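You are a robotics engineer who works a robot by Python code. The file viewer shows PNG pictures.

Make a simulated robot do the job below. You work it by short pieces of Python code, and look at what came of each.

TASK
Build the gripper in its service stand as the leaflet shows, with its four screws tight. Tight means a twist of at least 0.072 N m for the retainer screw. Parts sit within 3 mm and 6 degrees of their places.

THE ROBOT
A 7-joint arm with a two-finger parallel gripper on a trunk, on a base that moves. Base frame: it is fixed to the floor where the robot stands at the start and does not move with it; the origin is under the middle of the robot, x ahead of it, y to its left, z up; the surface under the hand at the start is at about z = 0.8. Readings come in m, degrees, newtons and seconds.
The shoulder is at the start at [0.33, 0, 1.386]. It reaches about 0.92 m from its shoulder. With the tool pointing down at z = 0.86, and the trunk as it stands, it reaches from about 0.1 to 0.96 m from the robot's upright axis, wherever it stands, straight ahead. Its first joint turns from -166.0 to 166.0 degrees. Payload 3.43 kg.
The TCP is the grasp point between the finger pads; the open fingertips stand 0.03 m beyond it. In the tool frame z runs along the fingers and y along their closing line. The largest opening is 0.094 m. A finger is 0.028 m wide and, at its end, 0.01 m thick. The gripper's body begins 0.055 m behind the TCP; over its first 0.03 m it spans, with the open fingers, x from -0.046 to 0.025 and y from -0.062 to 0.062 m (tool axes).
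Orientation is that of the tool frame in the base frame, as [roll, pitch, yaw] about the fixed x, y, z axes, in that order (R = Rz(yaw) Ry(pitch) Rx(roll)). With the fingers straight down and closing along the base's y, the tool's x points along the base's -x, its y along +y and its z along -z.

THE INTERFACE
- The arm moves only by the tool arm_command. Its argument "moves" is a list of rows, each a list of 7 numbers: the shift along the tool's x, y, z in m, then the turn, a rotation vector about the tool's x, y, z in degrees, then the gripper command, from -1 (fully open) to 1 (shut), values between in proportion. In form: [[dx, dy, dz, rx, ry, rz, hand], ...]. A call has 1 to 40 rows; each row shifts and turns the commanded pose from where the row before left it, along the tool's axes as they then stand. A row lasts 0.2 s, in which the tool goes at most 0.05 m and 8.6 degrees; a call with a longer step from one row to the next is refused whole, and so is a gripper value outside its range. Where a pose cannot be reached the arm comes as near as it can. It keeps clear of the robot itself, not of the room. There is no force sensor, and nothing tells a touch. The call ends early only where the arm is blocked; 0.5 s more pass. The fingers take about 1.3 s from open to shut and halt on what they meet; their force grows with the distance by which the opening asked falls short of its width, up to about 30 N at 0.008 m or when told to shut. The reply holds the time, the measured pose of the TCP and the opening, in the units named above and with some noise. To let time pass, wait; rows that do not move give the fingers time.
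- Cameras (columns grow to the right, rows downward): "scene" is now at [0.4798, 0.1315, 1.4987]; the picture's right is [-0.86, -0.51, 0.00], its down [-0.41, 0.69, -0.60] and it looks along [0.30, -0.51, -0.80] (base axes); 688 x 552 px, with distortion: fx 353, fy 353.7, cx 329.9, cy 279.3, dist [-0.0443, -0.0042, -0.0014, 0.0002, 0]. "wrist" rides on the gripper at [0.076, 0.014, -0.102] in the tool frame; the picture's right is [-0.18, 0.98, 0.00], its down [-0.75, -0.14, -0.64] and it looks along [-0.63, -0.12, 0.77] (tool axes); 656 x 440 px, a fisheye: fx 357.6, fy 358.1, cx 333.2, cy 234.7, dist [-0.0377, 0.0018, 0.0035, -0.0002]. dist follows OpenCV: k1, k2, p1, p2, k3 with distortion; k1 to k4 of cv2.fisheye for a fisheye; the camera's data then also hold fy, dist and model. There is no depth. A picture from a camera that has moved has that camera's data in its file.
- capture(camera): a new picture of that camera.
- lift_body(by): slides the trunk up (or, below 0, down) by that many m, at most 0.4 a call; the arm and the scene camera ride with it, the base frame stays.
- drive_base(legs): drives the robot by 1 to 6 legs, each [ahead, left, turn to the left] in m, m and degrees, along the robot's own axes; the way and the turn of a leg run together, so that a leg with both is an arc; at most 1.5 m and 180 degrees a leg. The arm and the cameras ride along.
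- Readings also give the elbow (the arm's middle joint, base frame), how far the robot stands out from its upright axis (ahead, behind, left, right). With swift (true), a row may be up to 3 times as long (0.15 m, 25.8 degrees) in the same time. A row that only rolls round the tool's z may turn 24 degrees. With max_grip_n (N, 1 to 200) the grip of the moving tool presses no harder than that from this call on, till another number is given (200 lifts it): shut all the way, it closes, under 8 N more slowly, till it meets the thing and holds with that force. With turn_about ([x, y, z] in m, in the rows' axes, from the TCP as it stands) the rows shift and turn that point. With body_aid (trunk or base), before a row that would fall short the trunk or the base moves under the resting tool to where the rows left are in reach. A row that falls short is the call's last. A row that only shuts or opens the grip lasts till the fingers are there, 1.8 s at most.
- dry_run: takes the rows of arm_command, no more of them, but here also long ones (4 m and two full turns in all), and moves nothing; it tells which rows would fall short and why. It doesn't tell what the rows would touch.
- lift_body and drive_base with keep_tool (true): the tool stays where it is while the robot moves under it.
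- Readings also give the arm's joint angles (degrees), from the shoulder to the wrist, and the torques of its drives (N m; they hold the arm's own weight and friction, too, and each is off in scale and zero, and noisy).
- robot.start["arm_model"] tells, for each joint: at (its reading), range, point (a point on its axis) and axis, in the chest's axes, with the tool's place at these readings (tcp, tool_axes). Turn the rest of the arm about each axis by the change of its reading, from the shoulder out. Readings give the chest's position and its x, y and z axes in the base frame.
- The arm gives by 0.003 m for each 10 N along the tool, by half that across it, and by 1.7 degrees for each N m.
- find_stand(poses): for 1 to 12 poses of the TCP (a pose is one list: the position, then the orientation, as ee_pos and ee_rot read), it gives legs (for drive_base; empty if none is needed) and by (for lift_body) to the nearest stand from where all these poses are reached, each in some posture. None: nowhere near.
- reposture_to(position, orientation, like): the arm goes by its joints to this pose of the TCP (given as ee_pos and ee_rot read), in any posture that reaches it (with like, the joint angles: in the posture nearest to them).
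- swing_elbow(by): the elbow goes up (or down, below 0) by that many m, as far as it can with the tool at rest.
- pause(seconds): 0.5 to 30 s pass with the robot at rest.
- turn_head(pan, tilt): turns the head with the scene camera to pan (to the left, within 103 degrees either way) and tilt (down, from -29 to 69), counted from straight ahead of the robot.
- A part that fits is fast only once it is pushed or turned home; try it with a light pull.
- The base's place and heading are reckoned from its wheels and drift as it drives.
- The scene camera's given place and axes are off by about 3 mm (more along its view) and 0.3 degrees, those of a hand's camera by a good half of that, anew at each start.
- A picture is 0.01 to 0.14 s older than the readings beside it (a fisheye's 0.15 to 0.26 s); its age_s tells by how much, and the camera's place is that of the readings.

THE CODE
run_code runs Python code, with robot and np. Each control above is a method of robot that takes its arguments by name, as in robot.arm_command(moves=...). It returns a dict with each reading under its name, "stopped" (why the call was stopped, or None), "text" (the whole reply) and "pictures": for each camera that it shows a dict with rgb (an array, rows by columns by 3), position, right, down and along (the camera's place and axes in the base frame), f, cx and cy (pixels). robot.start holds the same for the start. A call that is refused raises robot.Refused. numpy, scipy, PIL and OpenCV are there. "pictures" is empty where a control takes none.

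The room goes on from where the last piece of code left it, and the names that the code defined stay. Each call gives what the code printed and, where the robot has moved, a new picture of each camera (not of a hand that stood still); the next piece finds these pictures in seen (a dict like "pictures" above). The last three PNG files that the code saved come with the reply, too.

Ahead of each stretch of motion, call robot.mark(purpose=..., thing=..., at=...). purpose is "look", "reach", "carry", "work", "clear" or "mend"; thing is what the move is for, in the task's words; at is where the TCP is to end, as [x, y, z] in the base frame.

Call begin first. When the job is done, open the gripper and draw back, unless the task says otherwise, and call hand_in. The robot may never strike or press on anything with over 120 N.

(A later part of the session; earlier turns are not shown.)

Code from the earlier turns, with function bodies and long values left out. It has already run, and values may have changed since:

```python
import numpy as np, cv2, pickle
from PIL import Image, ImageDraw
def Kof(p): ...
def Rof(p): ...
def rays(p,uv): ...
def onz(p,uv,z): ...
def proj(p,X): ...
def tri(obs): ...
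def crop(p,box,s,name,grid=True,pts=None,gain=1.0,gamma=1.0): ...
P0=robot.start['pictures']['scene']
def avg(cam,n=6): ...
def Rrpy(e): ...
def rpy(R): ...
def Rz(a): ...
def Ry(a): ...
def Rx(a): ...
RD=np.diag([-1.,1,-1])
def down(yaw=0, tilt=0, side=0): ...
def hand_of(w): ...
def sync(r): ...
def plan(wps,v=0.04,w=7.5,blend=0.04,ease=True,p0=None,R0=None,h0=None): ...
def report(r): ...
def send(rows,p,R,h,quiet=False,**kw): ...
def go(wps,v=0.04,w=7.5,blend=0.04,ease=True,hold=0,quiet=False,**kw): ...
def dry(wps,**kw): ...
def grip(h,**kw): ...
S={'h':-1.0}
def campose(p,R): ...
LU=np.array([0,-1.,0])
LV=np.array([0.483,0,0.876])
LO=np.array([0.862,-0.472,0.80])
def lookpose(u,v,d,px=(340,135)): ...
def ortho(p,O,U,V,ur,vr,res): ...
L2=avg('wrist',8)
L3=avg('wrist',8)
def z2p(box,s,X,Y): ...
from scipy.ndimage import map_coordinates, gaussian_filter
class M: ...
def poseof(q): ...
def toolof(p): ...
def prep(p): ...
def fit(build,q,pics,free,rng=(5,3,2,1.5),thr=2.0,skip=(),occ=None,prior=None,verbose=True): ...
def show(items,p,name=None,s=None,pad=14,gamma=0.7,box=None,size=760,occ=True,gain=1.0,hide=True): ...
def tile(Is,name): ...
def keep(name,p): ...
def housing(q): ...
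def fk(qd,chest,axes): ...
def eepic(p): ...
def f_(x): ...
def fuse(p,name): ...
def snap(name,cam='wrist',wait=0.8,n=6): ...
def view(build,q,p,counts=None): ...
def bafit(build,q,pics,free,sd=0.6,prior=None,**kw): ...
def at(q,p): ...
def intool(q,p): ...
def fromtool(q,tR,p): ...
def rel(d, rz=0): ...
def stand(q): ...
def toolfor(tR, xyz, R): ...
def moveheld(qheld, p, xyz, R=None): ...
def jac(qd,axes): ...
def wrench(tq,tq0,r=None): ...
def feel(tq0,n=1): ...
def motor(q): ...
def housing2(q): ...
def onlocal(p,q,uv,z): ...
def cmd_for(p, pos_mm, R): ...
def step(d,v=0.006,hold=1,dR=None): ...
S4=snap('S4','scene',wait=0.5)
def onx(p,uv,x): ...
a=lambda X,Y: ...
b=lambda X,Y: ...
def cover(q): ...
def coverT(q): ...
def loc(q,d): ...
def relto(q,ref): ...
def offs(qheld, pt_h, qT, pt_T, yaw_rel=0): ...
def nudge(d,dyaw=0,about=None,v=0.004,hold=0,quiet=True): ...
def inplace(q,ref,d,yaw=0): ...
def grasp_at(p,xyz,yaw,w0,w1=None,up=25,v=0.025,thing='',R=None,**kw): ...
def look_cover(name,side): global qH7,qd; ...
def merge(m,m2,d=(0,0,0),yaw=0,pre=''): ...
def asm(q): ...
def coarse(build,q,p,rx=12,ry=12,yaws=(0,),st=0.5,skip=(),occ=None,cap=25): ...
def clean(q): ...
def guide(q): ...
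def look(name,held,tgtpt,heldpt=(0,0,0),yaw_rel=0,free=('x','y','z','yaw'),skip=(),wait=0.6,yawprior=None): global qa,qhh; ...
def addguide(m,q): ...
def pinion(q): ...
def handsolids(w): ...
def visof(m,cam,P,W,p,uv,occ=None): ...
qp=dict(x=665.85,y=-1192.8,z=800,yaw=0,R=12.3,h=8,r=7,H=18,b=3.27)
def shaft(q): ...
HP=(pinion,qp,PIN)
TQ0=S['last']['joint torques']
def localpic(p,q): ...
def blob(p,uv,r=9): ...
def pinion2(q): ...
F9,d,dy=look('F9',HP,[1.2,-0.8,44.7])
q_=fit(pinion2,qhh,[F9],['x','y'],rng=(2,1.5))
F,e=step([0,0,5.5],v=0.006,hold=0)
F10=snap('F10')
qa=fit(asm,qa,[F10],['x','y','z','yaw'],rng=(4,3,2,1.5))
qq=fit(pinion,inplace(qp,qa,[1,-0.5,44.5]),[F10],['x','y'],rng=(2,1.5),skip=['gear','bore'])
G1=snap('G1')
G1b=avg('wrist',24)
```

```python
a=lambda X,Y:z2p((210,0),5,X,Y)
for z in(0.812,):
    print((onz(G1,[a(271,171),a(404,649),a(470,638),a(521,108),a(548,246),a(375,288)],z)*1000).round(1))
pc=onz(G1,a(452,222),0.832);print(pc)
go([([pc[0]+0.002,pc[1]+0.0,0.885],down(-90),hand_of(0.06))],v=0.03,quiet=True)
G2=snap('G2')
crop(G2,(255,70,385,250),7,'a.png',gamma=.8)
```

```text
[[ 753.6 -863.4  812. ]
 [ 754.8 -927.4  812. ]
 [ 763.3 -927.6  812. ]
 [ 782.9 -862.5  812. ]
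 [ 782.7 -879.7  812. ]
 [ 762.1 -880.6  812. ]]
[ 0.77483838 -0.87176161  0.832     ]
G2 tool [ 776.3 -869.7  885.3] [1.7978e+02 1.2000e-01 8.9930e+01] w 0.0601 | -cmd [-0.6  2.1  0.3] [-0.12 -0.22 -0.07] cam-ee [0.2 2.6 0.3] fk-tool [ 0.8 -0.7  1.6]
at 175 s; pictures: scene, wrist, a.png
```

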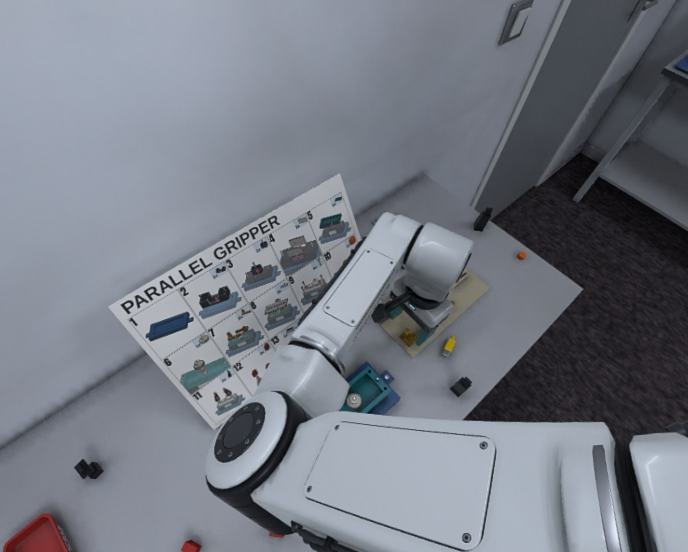

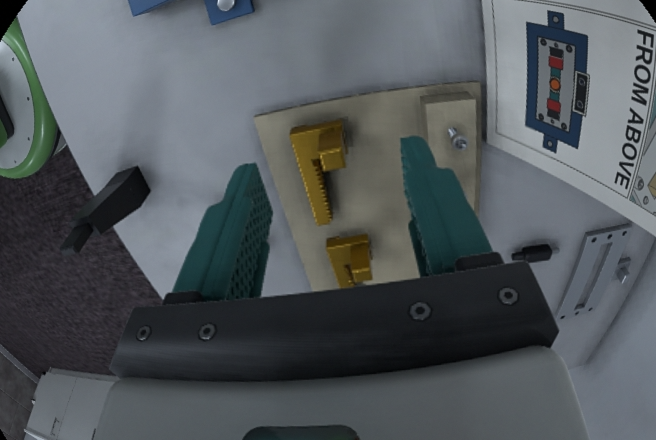

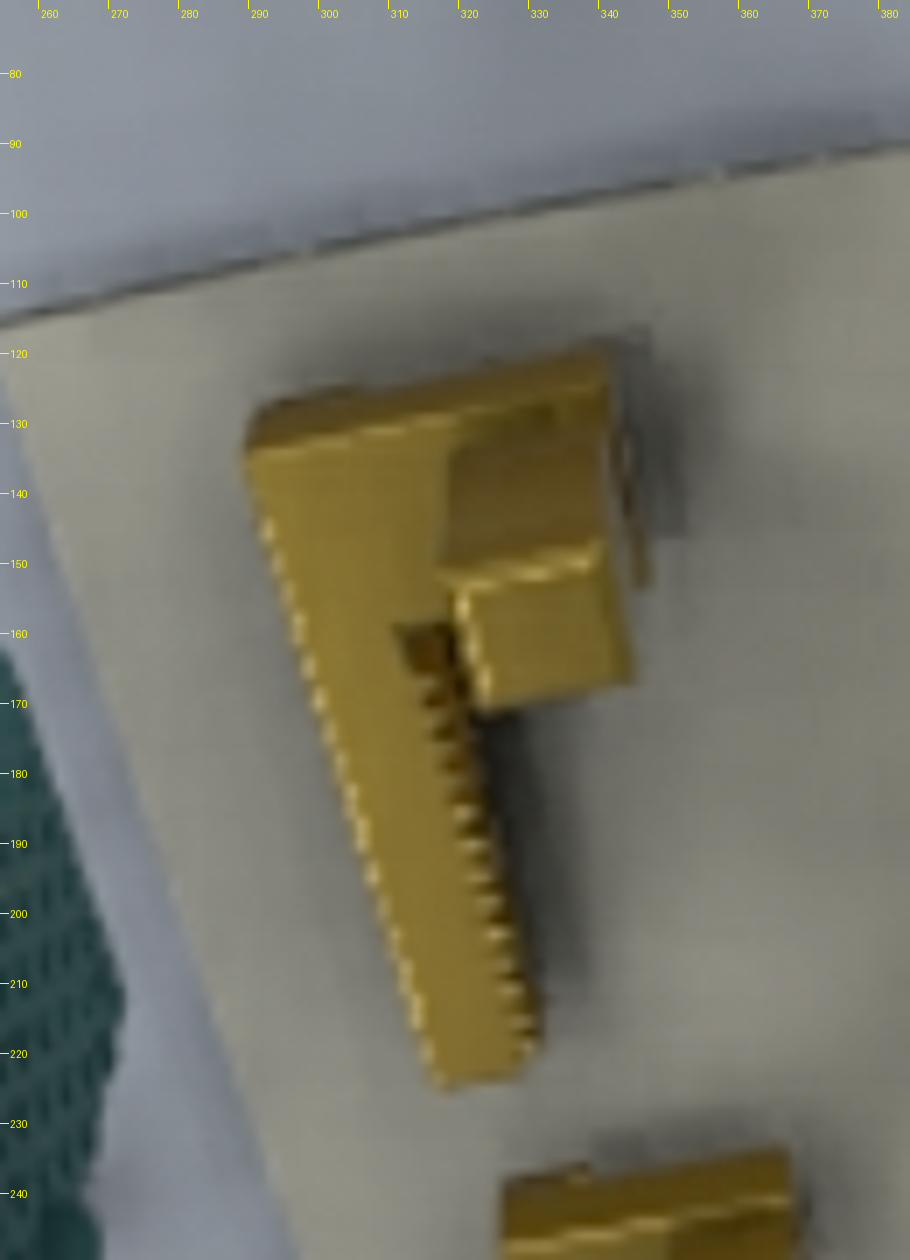

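```python
def rack(q):
    # origin: post centre, z=0 at the top of the bar
    m=M();x0,x1,xf,y0,yr,y1,hb,hf,a,b,hp=[q[k] for k in('x0','x1','xf','y0','yr','y1','hb','hf','a','b','hp')]
    m.seg((x0,y0,0),(x1,y0,0),tag='t');m.seg((x0,y0,0),(x0,y1,0),tag='t');m.seg((x1,y0,0),(x1,yr,0),n=5,tag='t');m.seg((x0,y1,0),(xf,y1,0),tag='t1');m.seg((xf,yr,0),(xf,y1,0),tag='t')
    m.seg((x0,y0,-hb),(x0,yr,-hb),n=4,tag='b');m.seg((x0,yr+2,-hf),(x0,y1,-hf),tag='b');m.seg((x0,y0,0),(x0,y0,-hb),n=3,tag='b');m.seg((x0,y0,-hb),(x1,y0,-hb),tag='b');m.seg((x1,y0,-hb),(x1,yr,-hb),n=4,tag='b')
    m.solid(x0,x1,y0,yr+1.5,-hb,0);m.solid(x0,xf,y0,y1,-hf,0)
    c=1.0;m.rect(-a,a,-b,b,hp-c,n=6,tag='p');m.solid(-a,a,-b,b,0,hp-c)
    m.seg((-a,-b,0),(-a,b,0),n=5,tag='pf');m.seg((a,-b,0),(a,b,0),n=5,tag='pf')
    for x in(-a,a):
        for y in(-b,b): m.seg((x,y,0),(x,y,hp-c),n=6,tag='pv')
    return m
b=lambda X,Y:z2p((255,70),7,X,Y)
for n,(u,v) in dict(c0=(a(271,171),b(245,455)),tip=(a(404,649),b(437,1092)),postfar=(a(414,285),b(482,712)),postfar2=(a(512,262),b(637,683))).items(): print(n,tri([(G1,u),(G2,v)]))
qr=dict(x=775.5,y=-871,z=812,yaw=-89.3,x0=-8.5,x1=56,xf=8.5,y0=-21.7,yr=-13.4,y1=7.3,hb=11,hf=8,a=6,b=6,hp=20)
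qr=coarse(rack,qr,G2,rx=4,ry=4)
qr=bafit(rack,qr,[G1,G2],['x','y','z','yaw','x0','x1','xf','y0','yr','y1','hb','hf','a','b','hp'],rng=(3,2,1.5,1.5),sd=0.8,prior={'z':(812.5,1)})
tile([show((rack,qr),p,size=800,gamma=.8) for p in(G1,G2)],'a.png')
tile([Image.fromarray(ortho(G2,LO,LU,LV,(0.325,0.415),(0.02,0.07),0.00008))],'b.png')
```

```text
c0 (array([ 0.75427297, -0.86326378,  0.81399233]), [array([ 0.5, -0.1]), array([-0.5,  0.1])])
tip (array([ 0.75574823, -0.92618695,  0.81505347]), [array([ 0.5, -0.1]), array([-0.5,  0.2])])
postfar (array([ 0.77035328, -0.87713491,  0.83581559]), [array([ 0.6, -0.2]), array([-0.6,  0.2])])
postfar2 (array([ 0.78112046, -0.87665386,  0.83626973]), [array([ 1.4, -0.4]), array([-1.4,  0.4])])
coarse 2.63 {'x': 775.5, 'y': -872.5, 'yaw': -89.3}
x=775.66(0.59) y=-872.50(0.65) z=812.53(0.59) yaw=-88.46(0.22) x0=-9.54(0.25) x1=53.68(1.20) xf=8.14(0.34) y0=-22.02(0.20) yr=-30.83(12.00) y1=5.93(0.21) hb=5.41(0.65) hf=7.37(0.57) a=5.62(0.11) b=5.78(0.11) hp=21.62(0.67) G1_x=-0.22(0.57) G1_y=0.28(0.60) G1_z=0.27(0.74) G2_x=0.22(0.57) G2_y=-0.28(0.60) G2_z=-0.22(0.69) | n,mad [(114, 0.27), (127, 0.2)]
at 175 s; pictures: a.png, b.png
```

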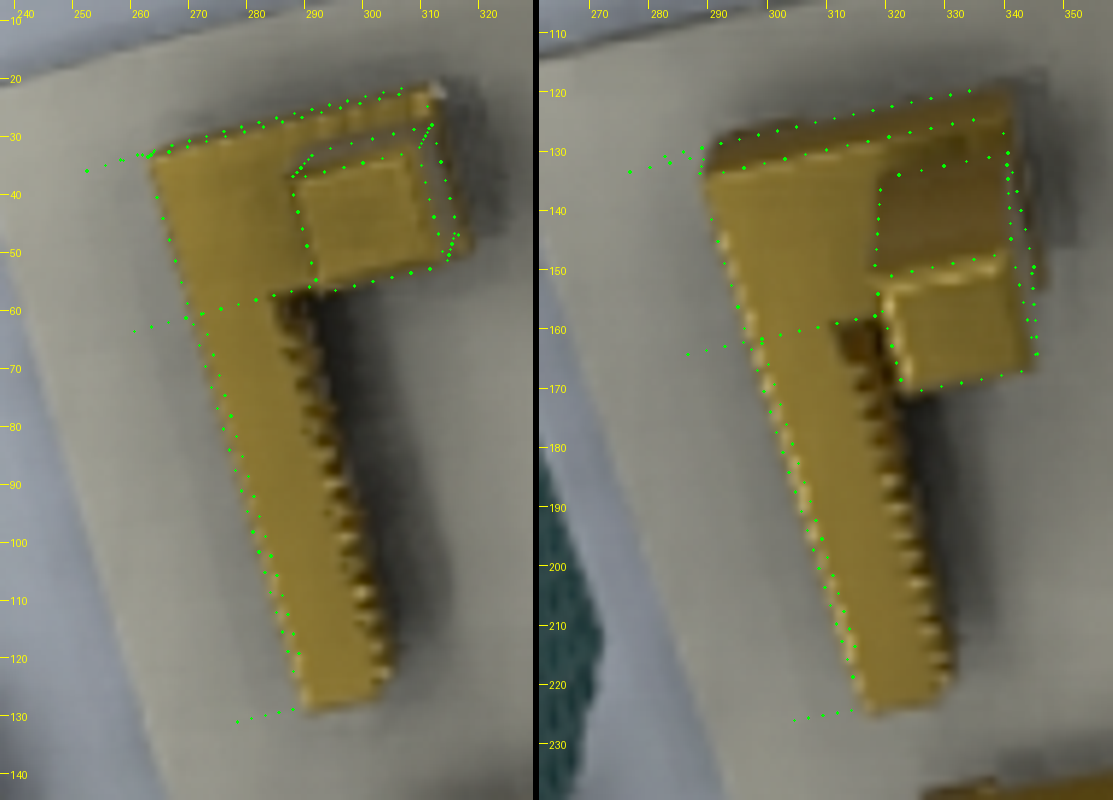

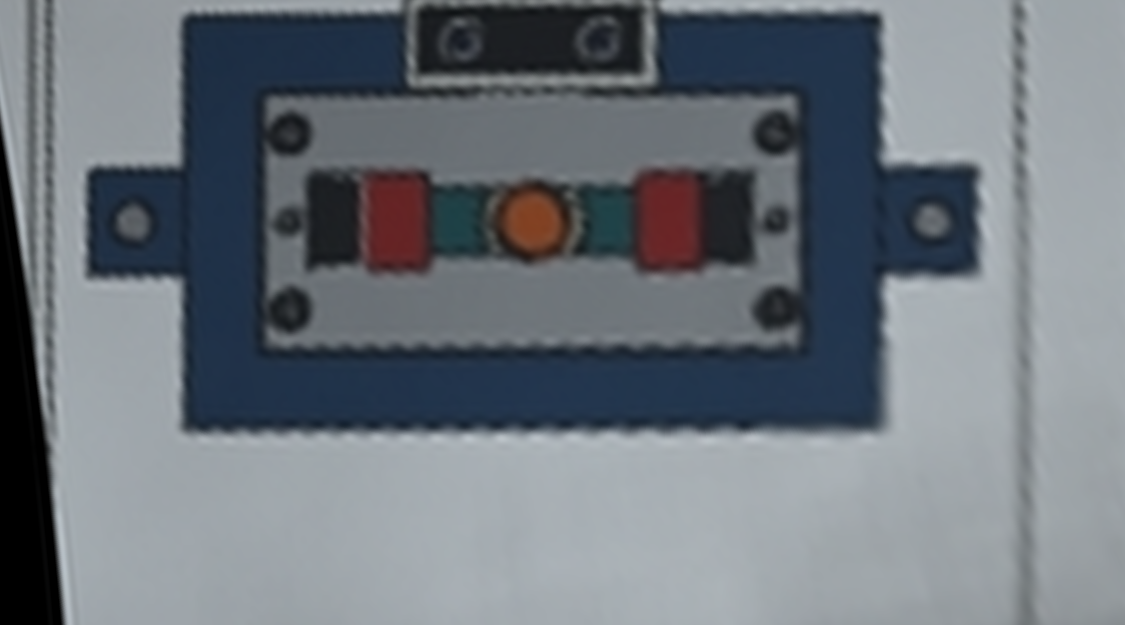

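```python
qr.update(yr=-13.4,x1=54.5,hb=11,hf=8,y1=7.2,y0=-21.7,x0=-9,a=5.8,b=5.8,hp=22)
qr=bafit(rack,qr,[G1,G2],['x','y','z','yaw','x0','x1','xf','y0','a','b','hp'],rng=(2,1.5,1.5),sd=0.8,prior={'z':(812.5,1)},skip=['b','t1'])
def samp(p,X):
    uv=proj(p,X/1000);return np.stack([map_coordinates(p['rgb'][...,k].astype(float),[uv[:,1],uv[:,0]],order=3) for k in range(3)],1)
def pinphase(p,qpn):
    th=np.radians(np.arange(0,360,1.));t,R=poseof(qpn)
    v=samp(p,t+np.c_[12.1*np.cos(th),12.1*np.sin(th),8+0*th]@R.T)[:,0]
    out=[]
    for c in(-90,0,90,180):
        w=np.maximum(np.cos(th-np.radians(c)),0)**4;z=((v-(v*w).sum()/w.sum())*w*np.exp(1j*24*th)).sum()/w.sum();out.append((c,round(np.degrees(np.angle(z))/24,1),round(abs(z),1)))
    return out
print('pinion tooth angle',pinphase(F10,qq))
def lortho(p,q,xr,yr,z,res=0.06):
    t,R=poseof(at(q,p));return Image.fromarray(ortho(p,(t+R@[0,0,z])/1000,R[:,0],R[:,1],np.array(xr)/1000,np.array(yr)/1000,res/1000))
def rackphase(p,q):
    t,R=poseof(at(q,p));xs=np.arange(12,50,.1);out=[]
    for y in(-13,-12.4,-11.8):
        v=samp(p,t+np.c_[xs,0*xs+y,0*xs]@R.T)[:,0];v=(v-v.mean())*np.hanning(len(v))
        ps=np.arange(2.8,3.5,.01);zs=[(v*np.exp(2j*np.pi*(xs-40)/P)).mean() for P in ps];k=np.argmax(np.abs(zs));z=(v*np.exp(2j*(xs-40))).mean()
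        out.append((y,round(ps[k],2),round(np.angle(z)/2,2),round(abs(z),1)))
    return out
print('rack tooth at x=40+',rackphase(G1,qr),rackphase(G2,qr))
I=[lortho(G1,qr,(-12,58),(-25,10),0),lortho(G2,qr,(-12,58),(-25,10),0)];o=Image.new('RGB',(I[0].width,I[0].height*2));o.paste(I[0],(0,0));o.paste(I[1],(0,I[0].height));o.point(lambda v:min(255,v*1.5)).save('a.png')
lortho(F10,qq,(-16,16),(-16,16),8,0.05).save('b.png')
```

```text
x=775.61(0.59) y=-872.39(0.64) z=812.52(0.59) yaw=-88.34(0.22) x0=-9.39(0.22) x1=55.14(0.36) xf=8.40(0.37) y0=-22.05(0.20) a=5.59(0.11) b=5.83(0.11) hp=21.86(0.61) G1_x=-0.28(0.58) G1_y=0.15(0.59) G1_z=0.09(0.71) G2_x=0.28(0.58) G2_y=-0.15(0.59) G2_z=-0.05(0.65) | n,mad [(87, 0.16), (93, 0.23)]
pinion tooth angle [(-90, np.float64(4.7), np.float64(26.4)), (0, np.float64(5.4), np.float64(23.3)), (90, np.float64(4.4), np.float64(18.2)), (180, np.float64(4.4), np.float64(26.1))]
rack tooth at x=40+ [(-13, np.float64(3.18), np.float64(-1.11), np.float64(5.5)), (-12.4, np.float64(3.18), np.float64(-1.12), np.float64(6.8)), (-11.8, np.float64(3.18), np.float64(-1.06), np.float64(4.6))] [(-13, np.float64(3.15), np.float64(-0.83), np.float64(5.3)), (-12.4, np.float64(3.16), np.float64(-0.83), np.float64(6.3)), (-11.8, np.float64(3.16), np.float64(-0.83), np.float64(4.3))]
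at 175 s; pictures: a.png, b.png
```

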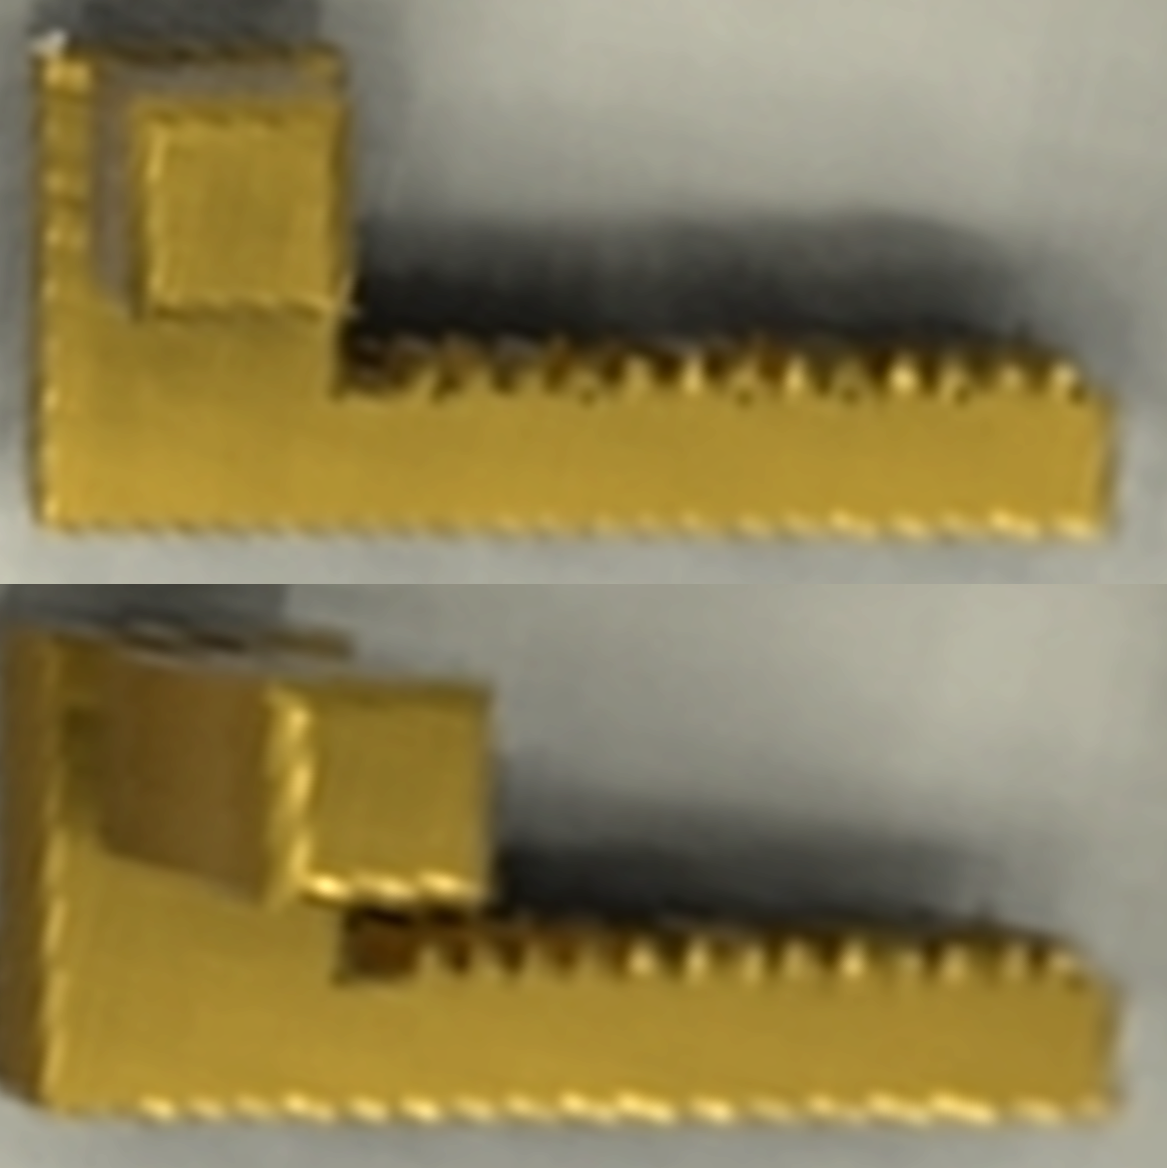

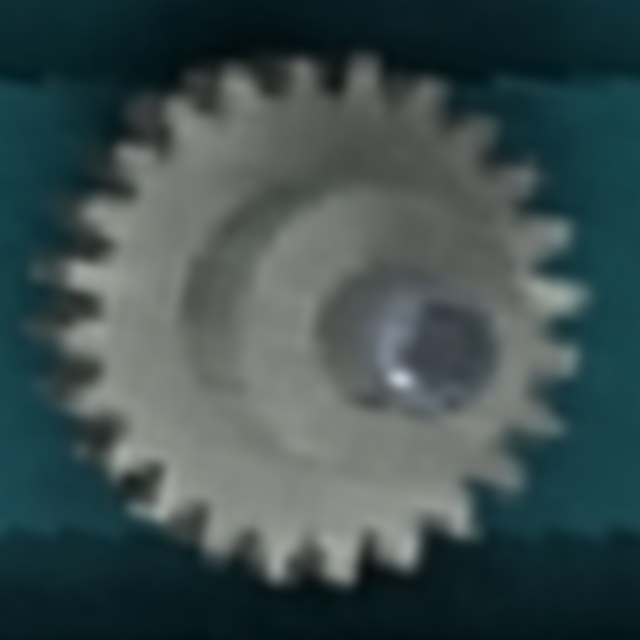

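```python
def addpin(m,q):
    m.e=[e for e in m.e if e[4]!='shaft'];p_=pinion(qp);p_.e=[e for e in p_.e if e[4] in('top',)];merge(m,p_,(0.8,-0.57,44.5),pre='P')
PLACED=[addguide,addpin]
qr2=clean(at(qr,G2));qr2.update(y0=-21.8,x0=-9.2)
r=grasp_at(G2,loc(qr2,[5,0,39]),qr2['yaw']-0.0,0.03,0.024,thing='rack')
if abs(r['width']-0.011)<0.002:
    G3=snap('G3',wait=0.5)
    robot.mark(purpose='carry',thing='rack',at=[0.738,-0.658,0.902])
    tg=loc(qa,[-34,-0.5,53+39+11+14])/1000;p0=S['p'].copy()
    go([(p0+[0,0,0.04],None),(p0+[-0.015,0.05,0.10],None),(tg+[0,0,0.022],down(-89.3)),(tg,None)],v=0.04,blend=0.04)
    G4=snap('G4')
    RR=Rz(0.25)@RD
    qr4=coarse(rack,fromtool(qr2,(np.array([5,0,39.]),RR),G4),G4,rx=3,ry=3,st=.25)
    qr4=fit(rack,qr4,[G4],['x','y'],rng=(2,1.5),skip=['t1']);print(intool(qr4,G4)[0])
    qr4b=fit(rack,qr4,[G4],['x','y','z','yaw'],rng=(2,1.5),skip=['t1']);print(intool(qr4b,G4)[0])
    qa=fit(asm,qa,[G4],['x','y','z','yaw'],rng=(5,3,2,1.5),occ=[(rack,qr4)])
    print(offs(qr4,[0,0,0],qa,[0.8-39.6,-0.5,53]))
    tile([show([(asm,qa),(rack,qr4)],G4,size=800,gamma=.6),show((rack,qr4),G4,size=700,gamma=.8)],'a.png')
```

```text
t 177.4 pos [0.7772, -0.8775, 0.8526] rot [-179.9, -0.1, 91.8] w 0.0113 err mm [0.6 2.1 1.4] deg [-0.01 -0.12  0.07] stop None
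   q [-43.0, 46.7, 111.1, 101.6, -43.2, -83.3, 19.3] tq [0.15, 10.12, -7.23, 7.16, -0.94, -0.05, 0.07]
G3 tool [ 776.5 -876.9  852.2] [-1.7987e+02 -1.3000e-01  9.1710e+01] w 0.011 | -cmd [-0.1  2.7  0.9] [ 0.02 -0.08 -0.02] cam-ee [-1.3  1.2 -0.9] fk-tool [ 0.5 -1.4  0.4]
t 180.3 pos [0.7368, -0.658, 0.9259] rot [179.9, 0.2, 90.6] w 0.011 err mm [-0.4  0.5 -1. ] deg [-0.2 -0.1 -0.1] stop None
   q [-79.6, 69.3, 123.6, 121.7, -53.6, -75.0, 37.0] tq [0.07, 13.07, -7.89, 5.96, -1.0, -0.1, 0.05]
G4 tool [ 736.3 -656.9  926.5] [1.798e+02 9.000e-02 9.064e+01] w 0.011 | -cmd [-0.9  1.6 -0.3] [-0.09 -0.2  -0.06] cam-ee [-1.4  2.4  0.7] fk-tool [ 0.7 -0.5  0.6]
coarse 2.83 {'x': 736.4, 'y': -651.9, 'yaw': -89.6}
x=736.36(0.16) y=-652.03(0.08) | n,mad [(47, 0.27)]
[ 4.90927619 -0.04143786 39.00000254]
x=736.64(0.39) y=-651.43(0.71) z=888.65(1.39) yaw=-88.89(0.68) | n,mad [(46, 0.19)]
[ 5.50613023  0.25175268 37.89531429]
x=737.84(0.07) y=-692.38(0.11) z=810.13(0.32) yaw=-89.49(0.07) | n,mad [(265, 0.18)]
(array([  0.63437481,  -1.55875111, -24.4087813 ]), np.float64(0.12460386500870868))
at 181 s; pictures: scene, wrist, a.png
```

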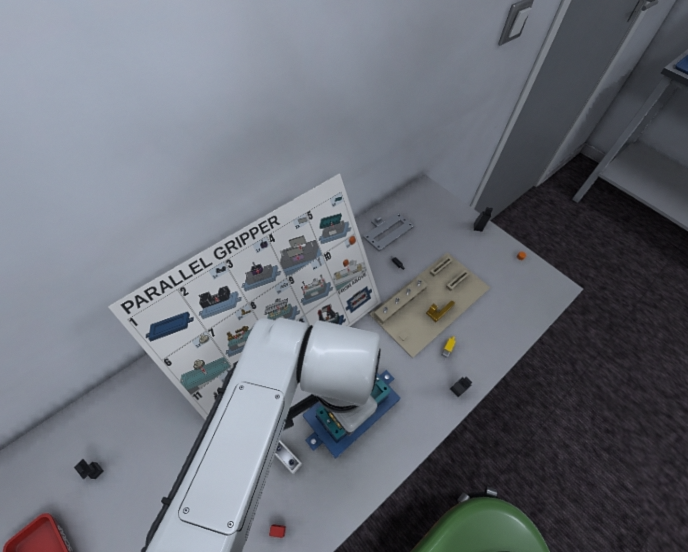

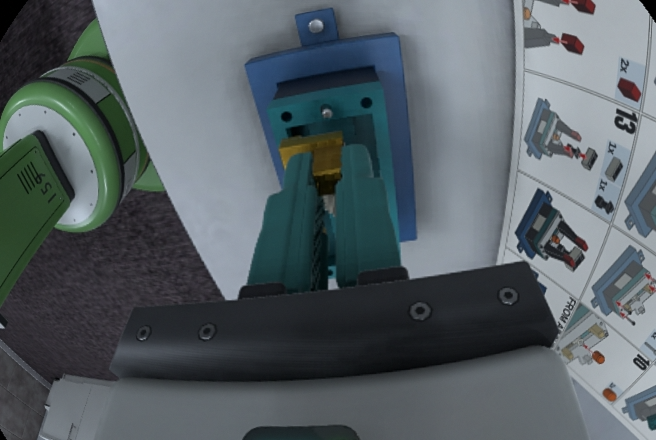

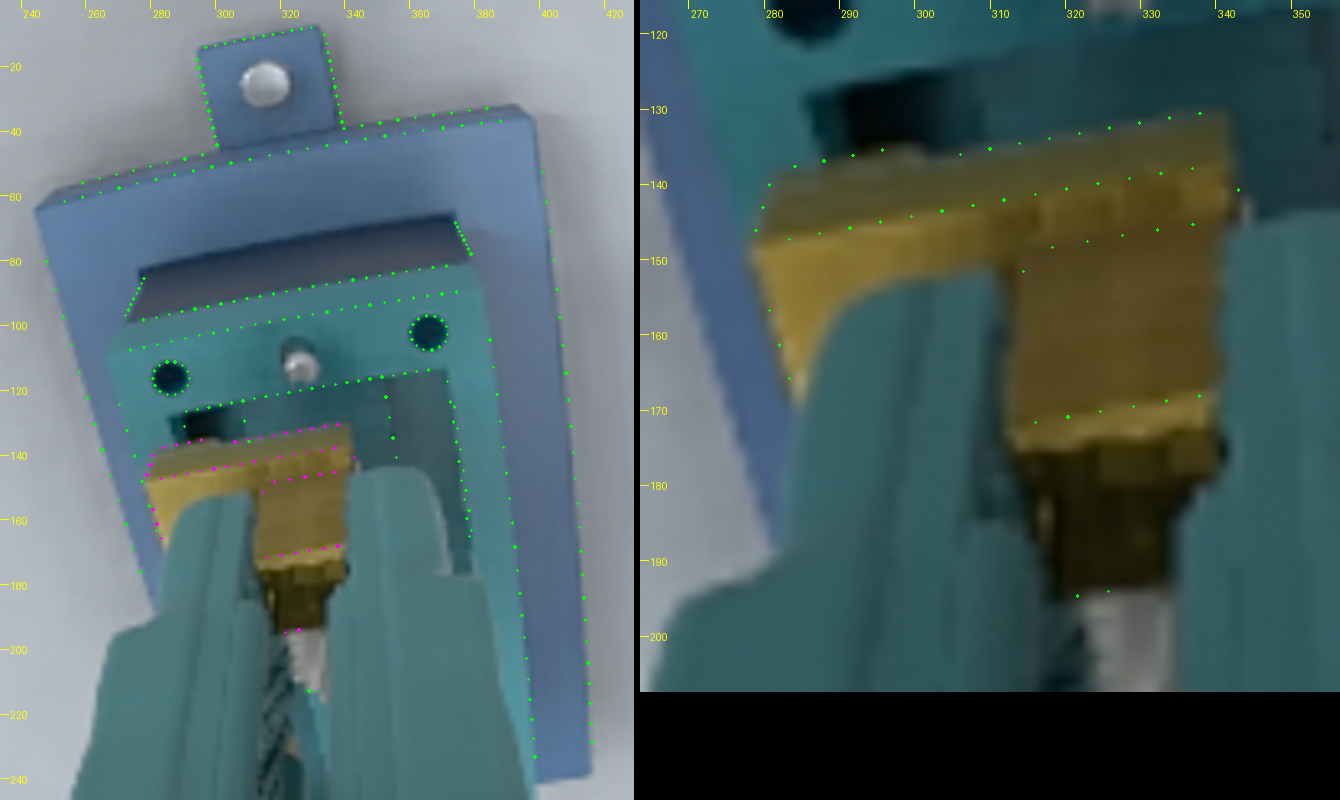

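```python
RIN=(np.array([5.1,0.05,38.6]),RR);HR=(rack,qr2,RIN);TR=[0.8-39.6,-0.3,53]
d,dy=offs(fromtool(qr2,RIN,G4),[0,0,0],qa,TR)
nudge([d[0],d[1],d[2]+13.5],0.05,v=0.006)
G5,d,dy=look('G5',HR,TR);TQ0=S['last']['joint torques']
F,e=step([0.8*d[0],0.8*d[1],d[2]+8.5],v=0.003)
G6,d,dy=look('G6',HR,TR);F=feel(TQ0)
show([(asm,qa),(rack,qhh)],G6,'a.png',box=(255,90,395,215),s=6,gamma=.7)
```

```text
G5 tool [ 737.5 -658.5  915.7] [1.7988e+02 1.6000e-01 9.0600e+01] w 0.011 | -cmd [-0.5  1.8  0.1] [-0.16 -0.12 -0.15] cam-ee [-3.2  0.6  1.1] fk-tool [ 0.6 -0.7  0.8]
x=738.10(0.07) y=-692.56(0.11) z=810.39(0.27) yaw=-89.56(0.07) | n,mad [(262, 0.2)]
   corr [ -0.06  -0.27 -13.65] 0.08
cmd [ 737.9 -660.5  910.4] ee-cmd [-0.3  1.1 -1. ] w 0.011 F [-2.1  0.5 -0.3] M [ 0.01 -0.45  0.  ]
G6 tool [ 737.5 -658.5  909.9] [1.7985e+02 1.0000e-01 9.0590e+01] w 0.011 | -cmd [-0.5  1.9 -0.5] [-0.1  -0.15 -0.16] cam-ee [-0.9  1.1  0.7] fk-tool [ 0.2 -1.2  1.3]
x=738.35(0.07) y=-691.90(0.10) z=809.27(0.27) yaw=-89.57(0.07) | n,mad [(253, 0.2)]
   corr [ 0.21  0.39 -9.05] 0.09
   F [-0.  -0.2 -0.6] M [ 0.03  0.04 -0.04]
at 184 s; pictures: scene, wrist, a.png
```

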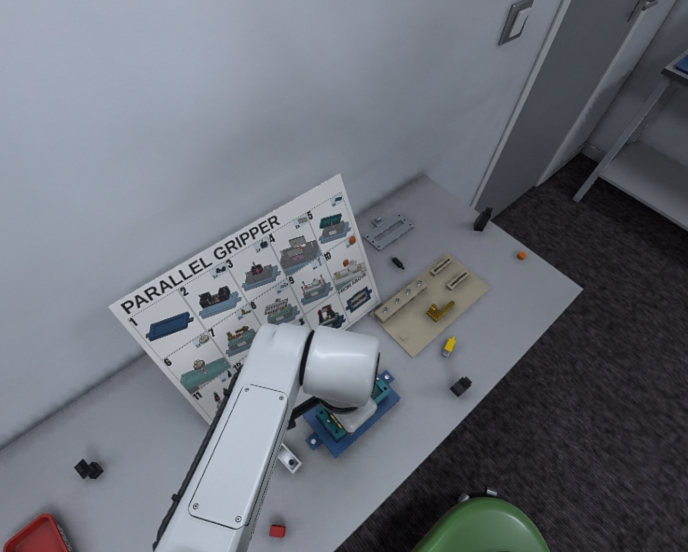

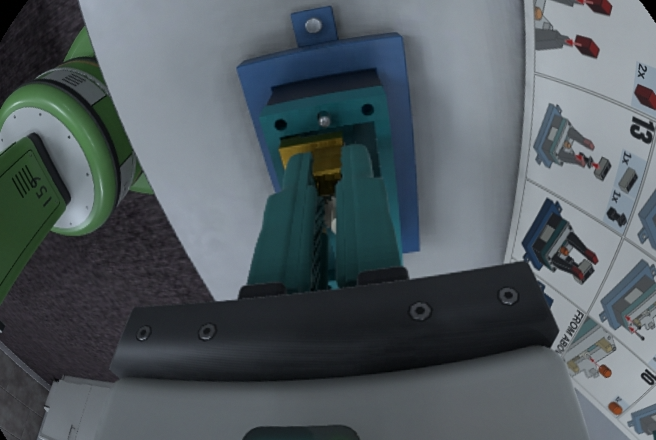

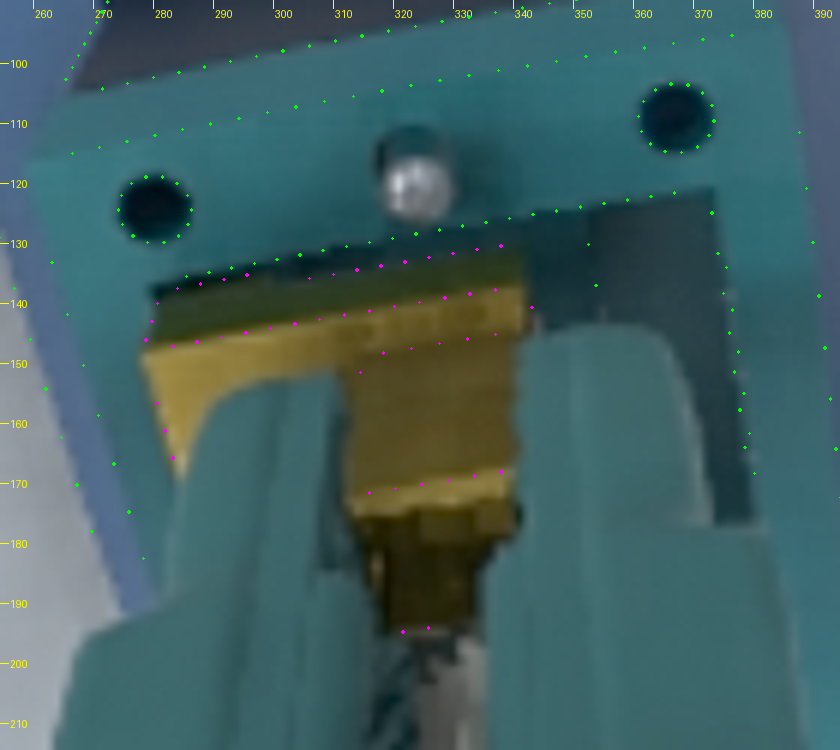

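```python
F,e=step([0.15,0.3,-4.5],v=0.003)
if F[2]<4:
    F,e=step([0,0,-8],v=0.003)
G7,d,dy=look('G7',HR,TR);F=feel(TQ0)
show([(asm,qa),(rack,qhh)],G7,'a.png',box=(255,90,395,215),s=6,gamma=.7)
```

```text
cmd [ 738.1 -660.2  905.9] ee-cmd [-0.3 -0.3  0.3] w 0.011 F [-0.   0.9  0.4] M [-0.2   0.07 -0.04]
cmd [ 738.1 -660.2  897.9] ee-cmd [-0.4  0.6  1.6] w 0.011 F [-0.5  2.5  6.8] M [-0.44 -0.09 -0.05]
G7 tool [ 737.6 -658.4  899.9] [1.7993e+02 4.0000e-02 9.0570e+01] w 0.011 | -cmd [-0.5  1.8  2. ] [-0.03 -0.07 -0.18] cam-ee [-0.2  2.4  0.8] fk-tool [ 0.3 -1.2  1. ]
x=738.06(0.08) y=-692.15(0.10) z=809.64(0.26) yaw=-89.53(0.07) | n,mad [(248, 0.23)]
   corr [-0.2  -0.02  1.33] 0.15
   F [0.5 1.4 7. ] M [-0.12  0.17 -0.  ]
at 186 s; pictures: scene, wrist, a.png
```

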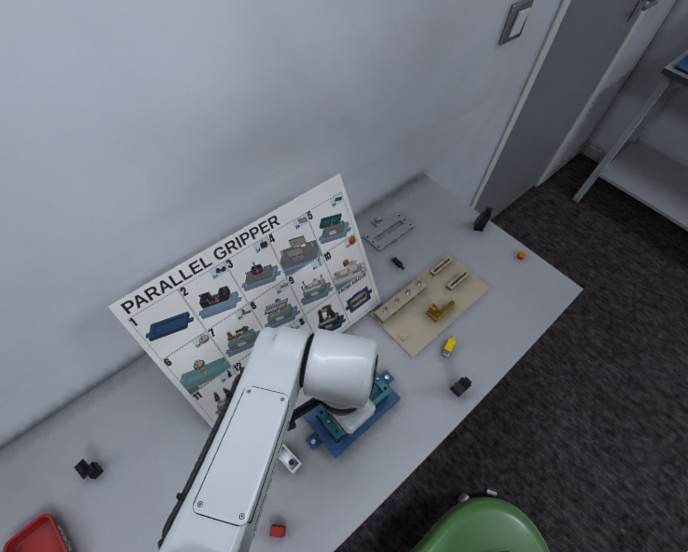

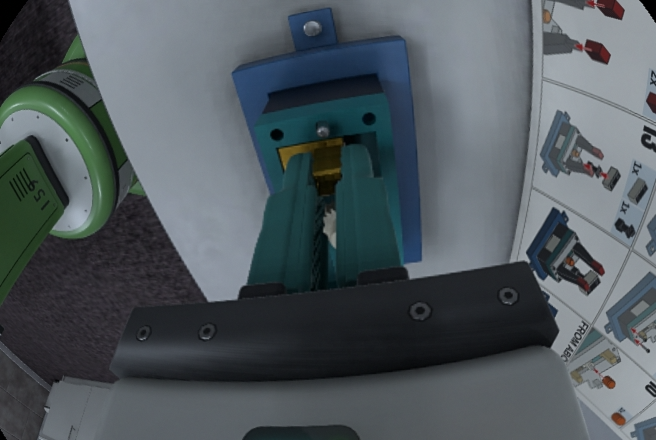

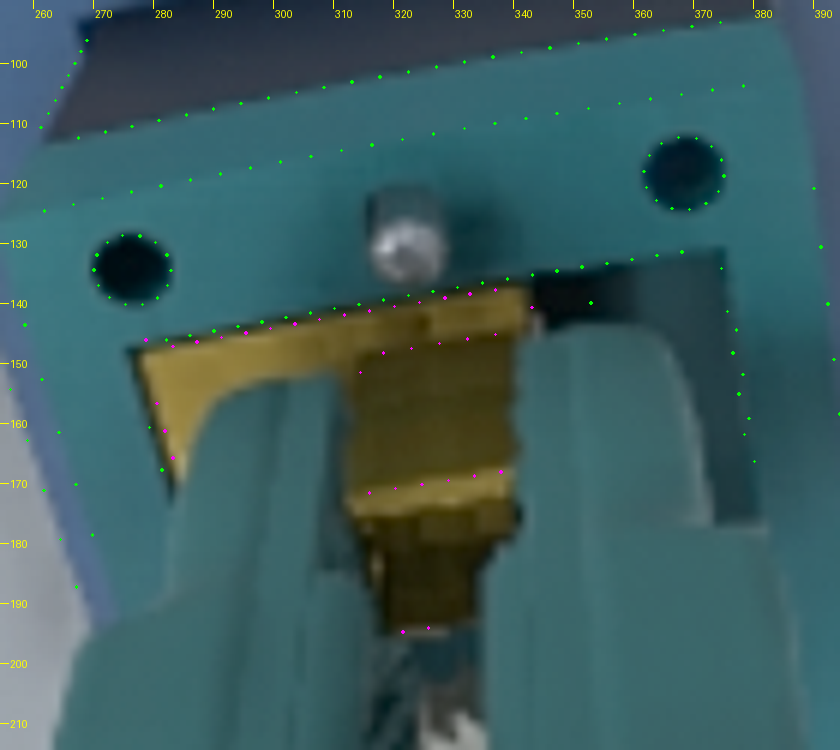

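```python
F,e=step([0,0,2],v=0.006,hold=0)
robot.mark(purpose='clear',thing='rack',at=[0.738,-0.69,0.935])
grip(hand_of(0.024),quiet=True)
go([(S['p']+[0,0,0.022],None),([0.738,-0.695,0.935],None,hand_of(0.045))],v=0.025,quiet=True)
G8=snap('G8')
qrA=inplace(qr2,qa,[-38.8,-0.3,52])
qa=fit(asm,qa,[G8],['x','y','z','yaw'],rng=(4,3,2,1.5),occ=[(rack,qrA)])
qrA=fit(rack,inplace(qr2,qa,[-38.8,-0.3,52]),[G8],['x','y','z','yaw'],rng=(2,1.5),skip=['b','t1'],occ=[(asm,qa)]);print(relto(qrA,qa))
qq=inplace(qp,qa,[0.8,-0.57,44.5]);print(pinphase(G8,qq))
show([(asm,qa),(rack,qrA)],G8,'b.png',size=900,gamma=.7)
qrB=coarse(rack,dict(clean(qr2),x=775.5,y=-957),G1,rx=6,ry=8,yaws=(-2,-1,0,1))
robot.mark(purpose='reach',thing='rack',at=[qrB['x']/1000,qrB['y']/1000-0.005,0.852])
go([(S['p']+[0.005,-0.04,0.012],None),([qrB['x']/1000+0.001,qrB['y']/1000-0.005,0.895],down(qrB['yaw']))],v=0.04,blend=0.03)
H1=snap('H1')
qrB=coarse(rack,qrB,H1,rx=4,ry=4,yaws=(-1,0,1));qrB=fit(rack,qrB,[H1],['x','y','yaw'],rng=(2,1.5),skip=['t1'])
print(rackphase(H1,qrB))
show((rack,qrB),H1,'a.png',size=600,gamma=.8)
```

```text
cmd [ 738.1 -660.2  899.9] ee-cmd [-0.4  0.5 -0.2] w 0.011 F [ 1.3 -0.4 -1.5] M [ 0.03  0.4  -0.06]
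G8 tool [ 737.5 -692.8  934.1] [1.7982e+02 3.0000e-02 9.0690e+01] w 0.0452 | -cmd [-0.5  2.2 -0.9] [-0.03 -0.18 -0.06] cam-ee [-0.5  1.8  2.5] fk-tool [ 0.1 -0.4  1.8]
x=738.67(0.04) y=-692.06(0.06) z=808.85(0.12) yaw=-89.56(0.06) | n,mad [(400, 0.19)]
x=738.19(0.11) y=-653.34(0.16) z=859.68(0.57) yaw=-89.61(0.19) | n,mad [(92, 0.15)]
(array([-38.72,  -0.18,  50.84]), -0.05)
[(-90, np.float64(5.6), np.float64(18.7)), (0, np.float64(5.6), np.float64(8.5)), (90, np.float64(4.3), np.float64(19.9)), (180, np.float64(4.3), np.float64(24.2))]
coarse 2.98 {'x': 778.5, 'y': -956.0, 'yaw': -87.3}
t 191.7 pos [0.7796, -0.9624, 0.8953] rot [-180.0, 0.1, 92.8] w 0.0452 err mm [ 0.1 -1.4  0.3] deg [-0.1  -0.    0.14] stop None
   q [-26.8, 43.1, 96.9, 99.7, -42.8, -92.4, 13.3] tq [-0.67, 10.91, -7.11, 7.08, -0.9, 0.04, 0.06]
H1 tool [ 779.  -961.5  895.1] [179.95   0.2   92.81] w 0.0452 | -cmd [-0.5 -0.5  0.1] [-0.2  -0.06  0.16] cam-ee [-1.3  0.9 -0.9] fk-tool [ 0.7 -0.5  1.2]
coarse 2.8 {'x': 779.5, 'y': -955.5, 'yaw': -86.3}
x=779.39(0.10) y=-955.29(0.11) yaw=-85.86(0.28) | n,mad [(104, 0.34)]
[(-13, np.float64(3.16), np.float64(-0.8), np.float64(5.8)), (-12.4, np.float64(3.15), np.float64(-0.78), np.float64(4.0)), (-11.8, np.float64(3.18), np.float64(-0.79), np.float64(1.5))]
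at 193 s; pictures: scene, wrist, b.png, a.png
```

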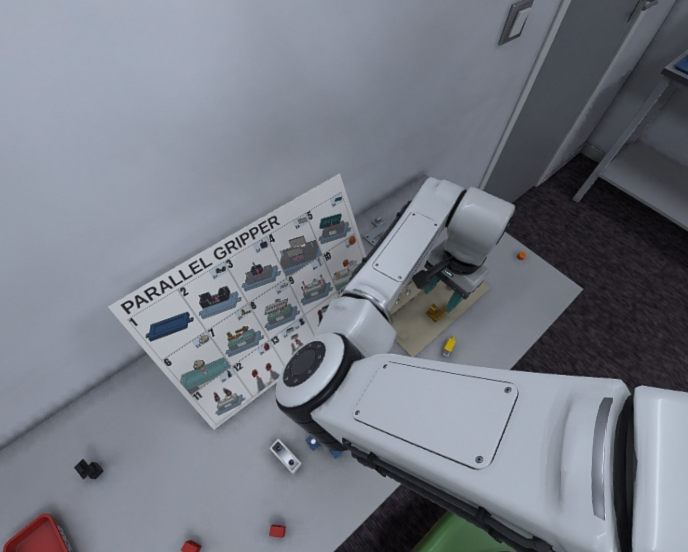

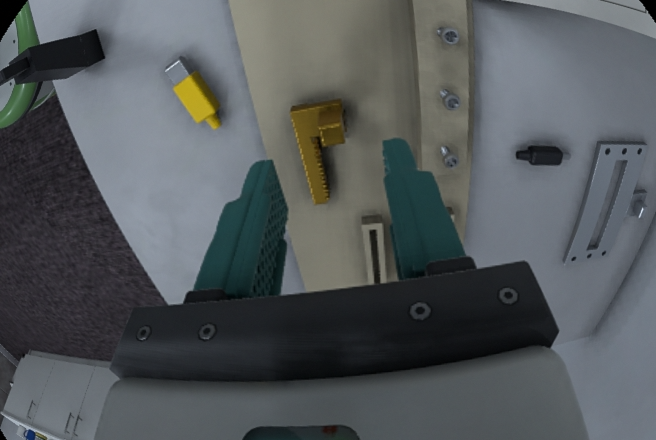

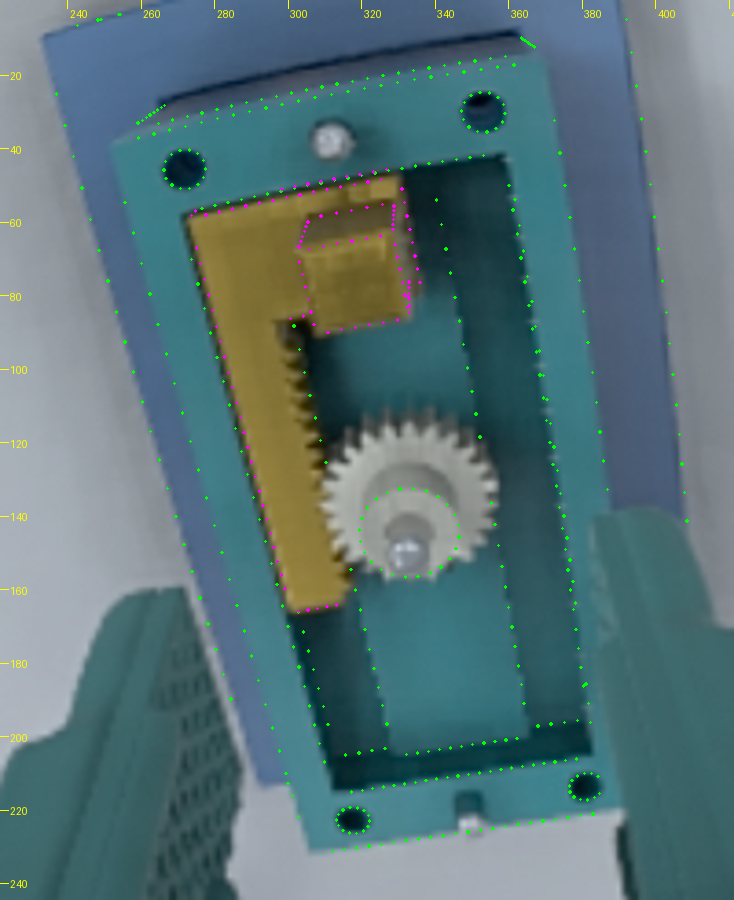

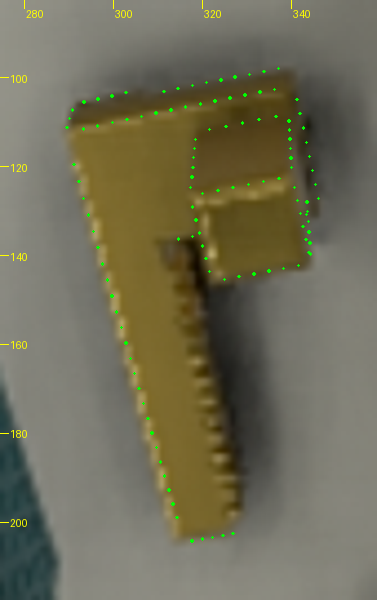

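```python
def addrackA(m,q):
    r_=rack(qr2);r_.e=[];merge(m,r_,(-38.75,-0.2,51.7),pre='R')
    m.e=[e for e in m.e if e[4] not in('Gg',)]
PLACED=[addguide,addpin,addrackA]
r=grasp_at(H1,loc(qrB,[5,0,39]),qrB['yaw']-0.2,0.03,0.024,thing='rack')
if abs(r['width']-0.011)<0.002:
    H2=snap('H2',wait=0.5)
    tg=loc(qa,[35.3,-0.5,53+39+11+14])/1000;p0=S['p'].copy();tg[2]+=0.001
    wps=[(p0+[0,0,0.035],None),(p0+[-0.01,0.03,0.10],down(-55)),([0.75,-0.83,0.955],down(20)),(tg+[0,0,0.022],down(90.65)),(tg,None)]
    r=dry(wps,v=0.04,blend=0.04)
    if r.get('every row is in reach') or 'every row' in r['text']:
        robot.mark(purpose='carry',thing='rack',at=[0.738,-0.728,0.902])
        go(wps,v=0.04,blend=0.04)
        H3=snap('H3')
        qr4=coarse(rack,fromtool(qr2,RIN,H3),H3,rx=3,ry=3,st=.25)
        qr4=fit(rack,qr4,[H3],['x','y'],rng=(2,1.5),skip=['t1']);print(intool(qr4,H3)[0])
        qa0=dict(qa)
        qa=coarse(asm,qa,H3,rx=4,ry=4,occ=[(rack,qr4)])
        qa=fit(asm,qa,[H3],['x','y','z','yaw'],rng=(3,2,1.5),occ=[(rack,qr4)])
        print(offs(qr4,[0,0,0],qa,[0.8+39.6,-0.7,53],180))
        tile([show([(asm,qa),(rack,qr4)],H3,size=800,gamma=.6),show((rack,qr4),H3,size=700,gamma=.8)],'a.png')
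```

```text
t 194.4 pos [0.7795, -0.9598, 0.8518] rot [180.0, -0.2, 93.7] w 0.0111 err mm [-0.7 -0.1  0.5] deg [ 0.   -0.05 -0.08] stop None
   q [-27.6, 40.6, 99.3, 94.1, -40.0, -87.3, 15.1] tq [0.28, 10.55, -6.5, 7.49, -1.01, -0.14, 0.07]
H2 tool [ 778.5 -958.7  852.4] [-179.99   -0.22   93.73] w 0.0112 | -cmd [-1.7  1.   1.1] [ 0.02 -0.03 -0.05] cam-ee [-1.9  2.1  1.2] fk-tool [ 0.1 -1.4  0.3]
27 every row is in reach
t 201.3 pos [0.737, -0.7262, 0.927] rot [179.8, 0.0, -89.6] w 0.0112 err mm [-1.4  1.2  0.2] deg [-0.    0.2  -0.25] stop None
   q [-89.7, 42.3, 116.1, 124.8, -38.0, -100.5, -131.2] tq [0.51, 6.48, -5.92, 8.1, -0.97, -0.12, 0.04]
H3 tool [ 739.2 -726.   927.5] [179.8   -0.   -89.58] w 0.0112 | -cmd [0.8 1.4 0.6] [-0.    0.2  -0.23] cam-ee [1.1 0.4 0.3] fk-tool [-2.  -0.4  1.1]
coarse 2.55 {'x': 739.1, 'y': -729.1, 'yaw': 90.2}
x=739.19(0.21) y=-728.77(0.10) | n,mad [(41, 0.31)]
[ 2.7743106  -0.07833711 38.59954556]
coarse 2.87 {'x': 740.2, 'y': -694.1, 'yaw': -89.6}
x=740.11(0.07) y=-694.14(0.10) z=810.19(0.32) yaw=-89.65(0.07) | n,mad [(273, 0.18)]
(array([  0.46812731,  -5.77609851, -25.6869119 ]), np.float64(0.17969927003019848))
at 202 s; pictures: scene, wrist, a.png
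```

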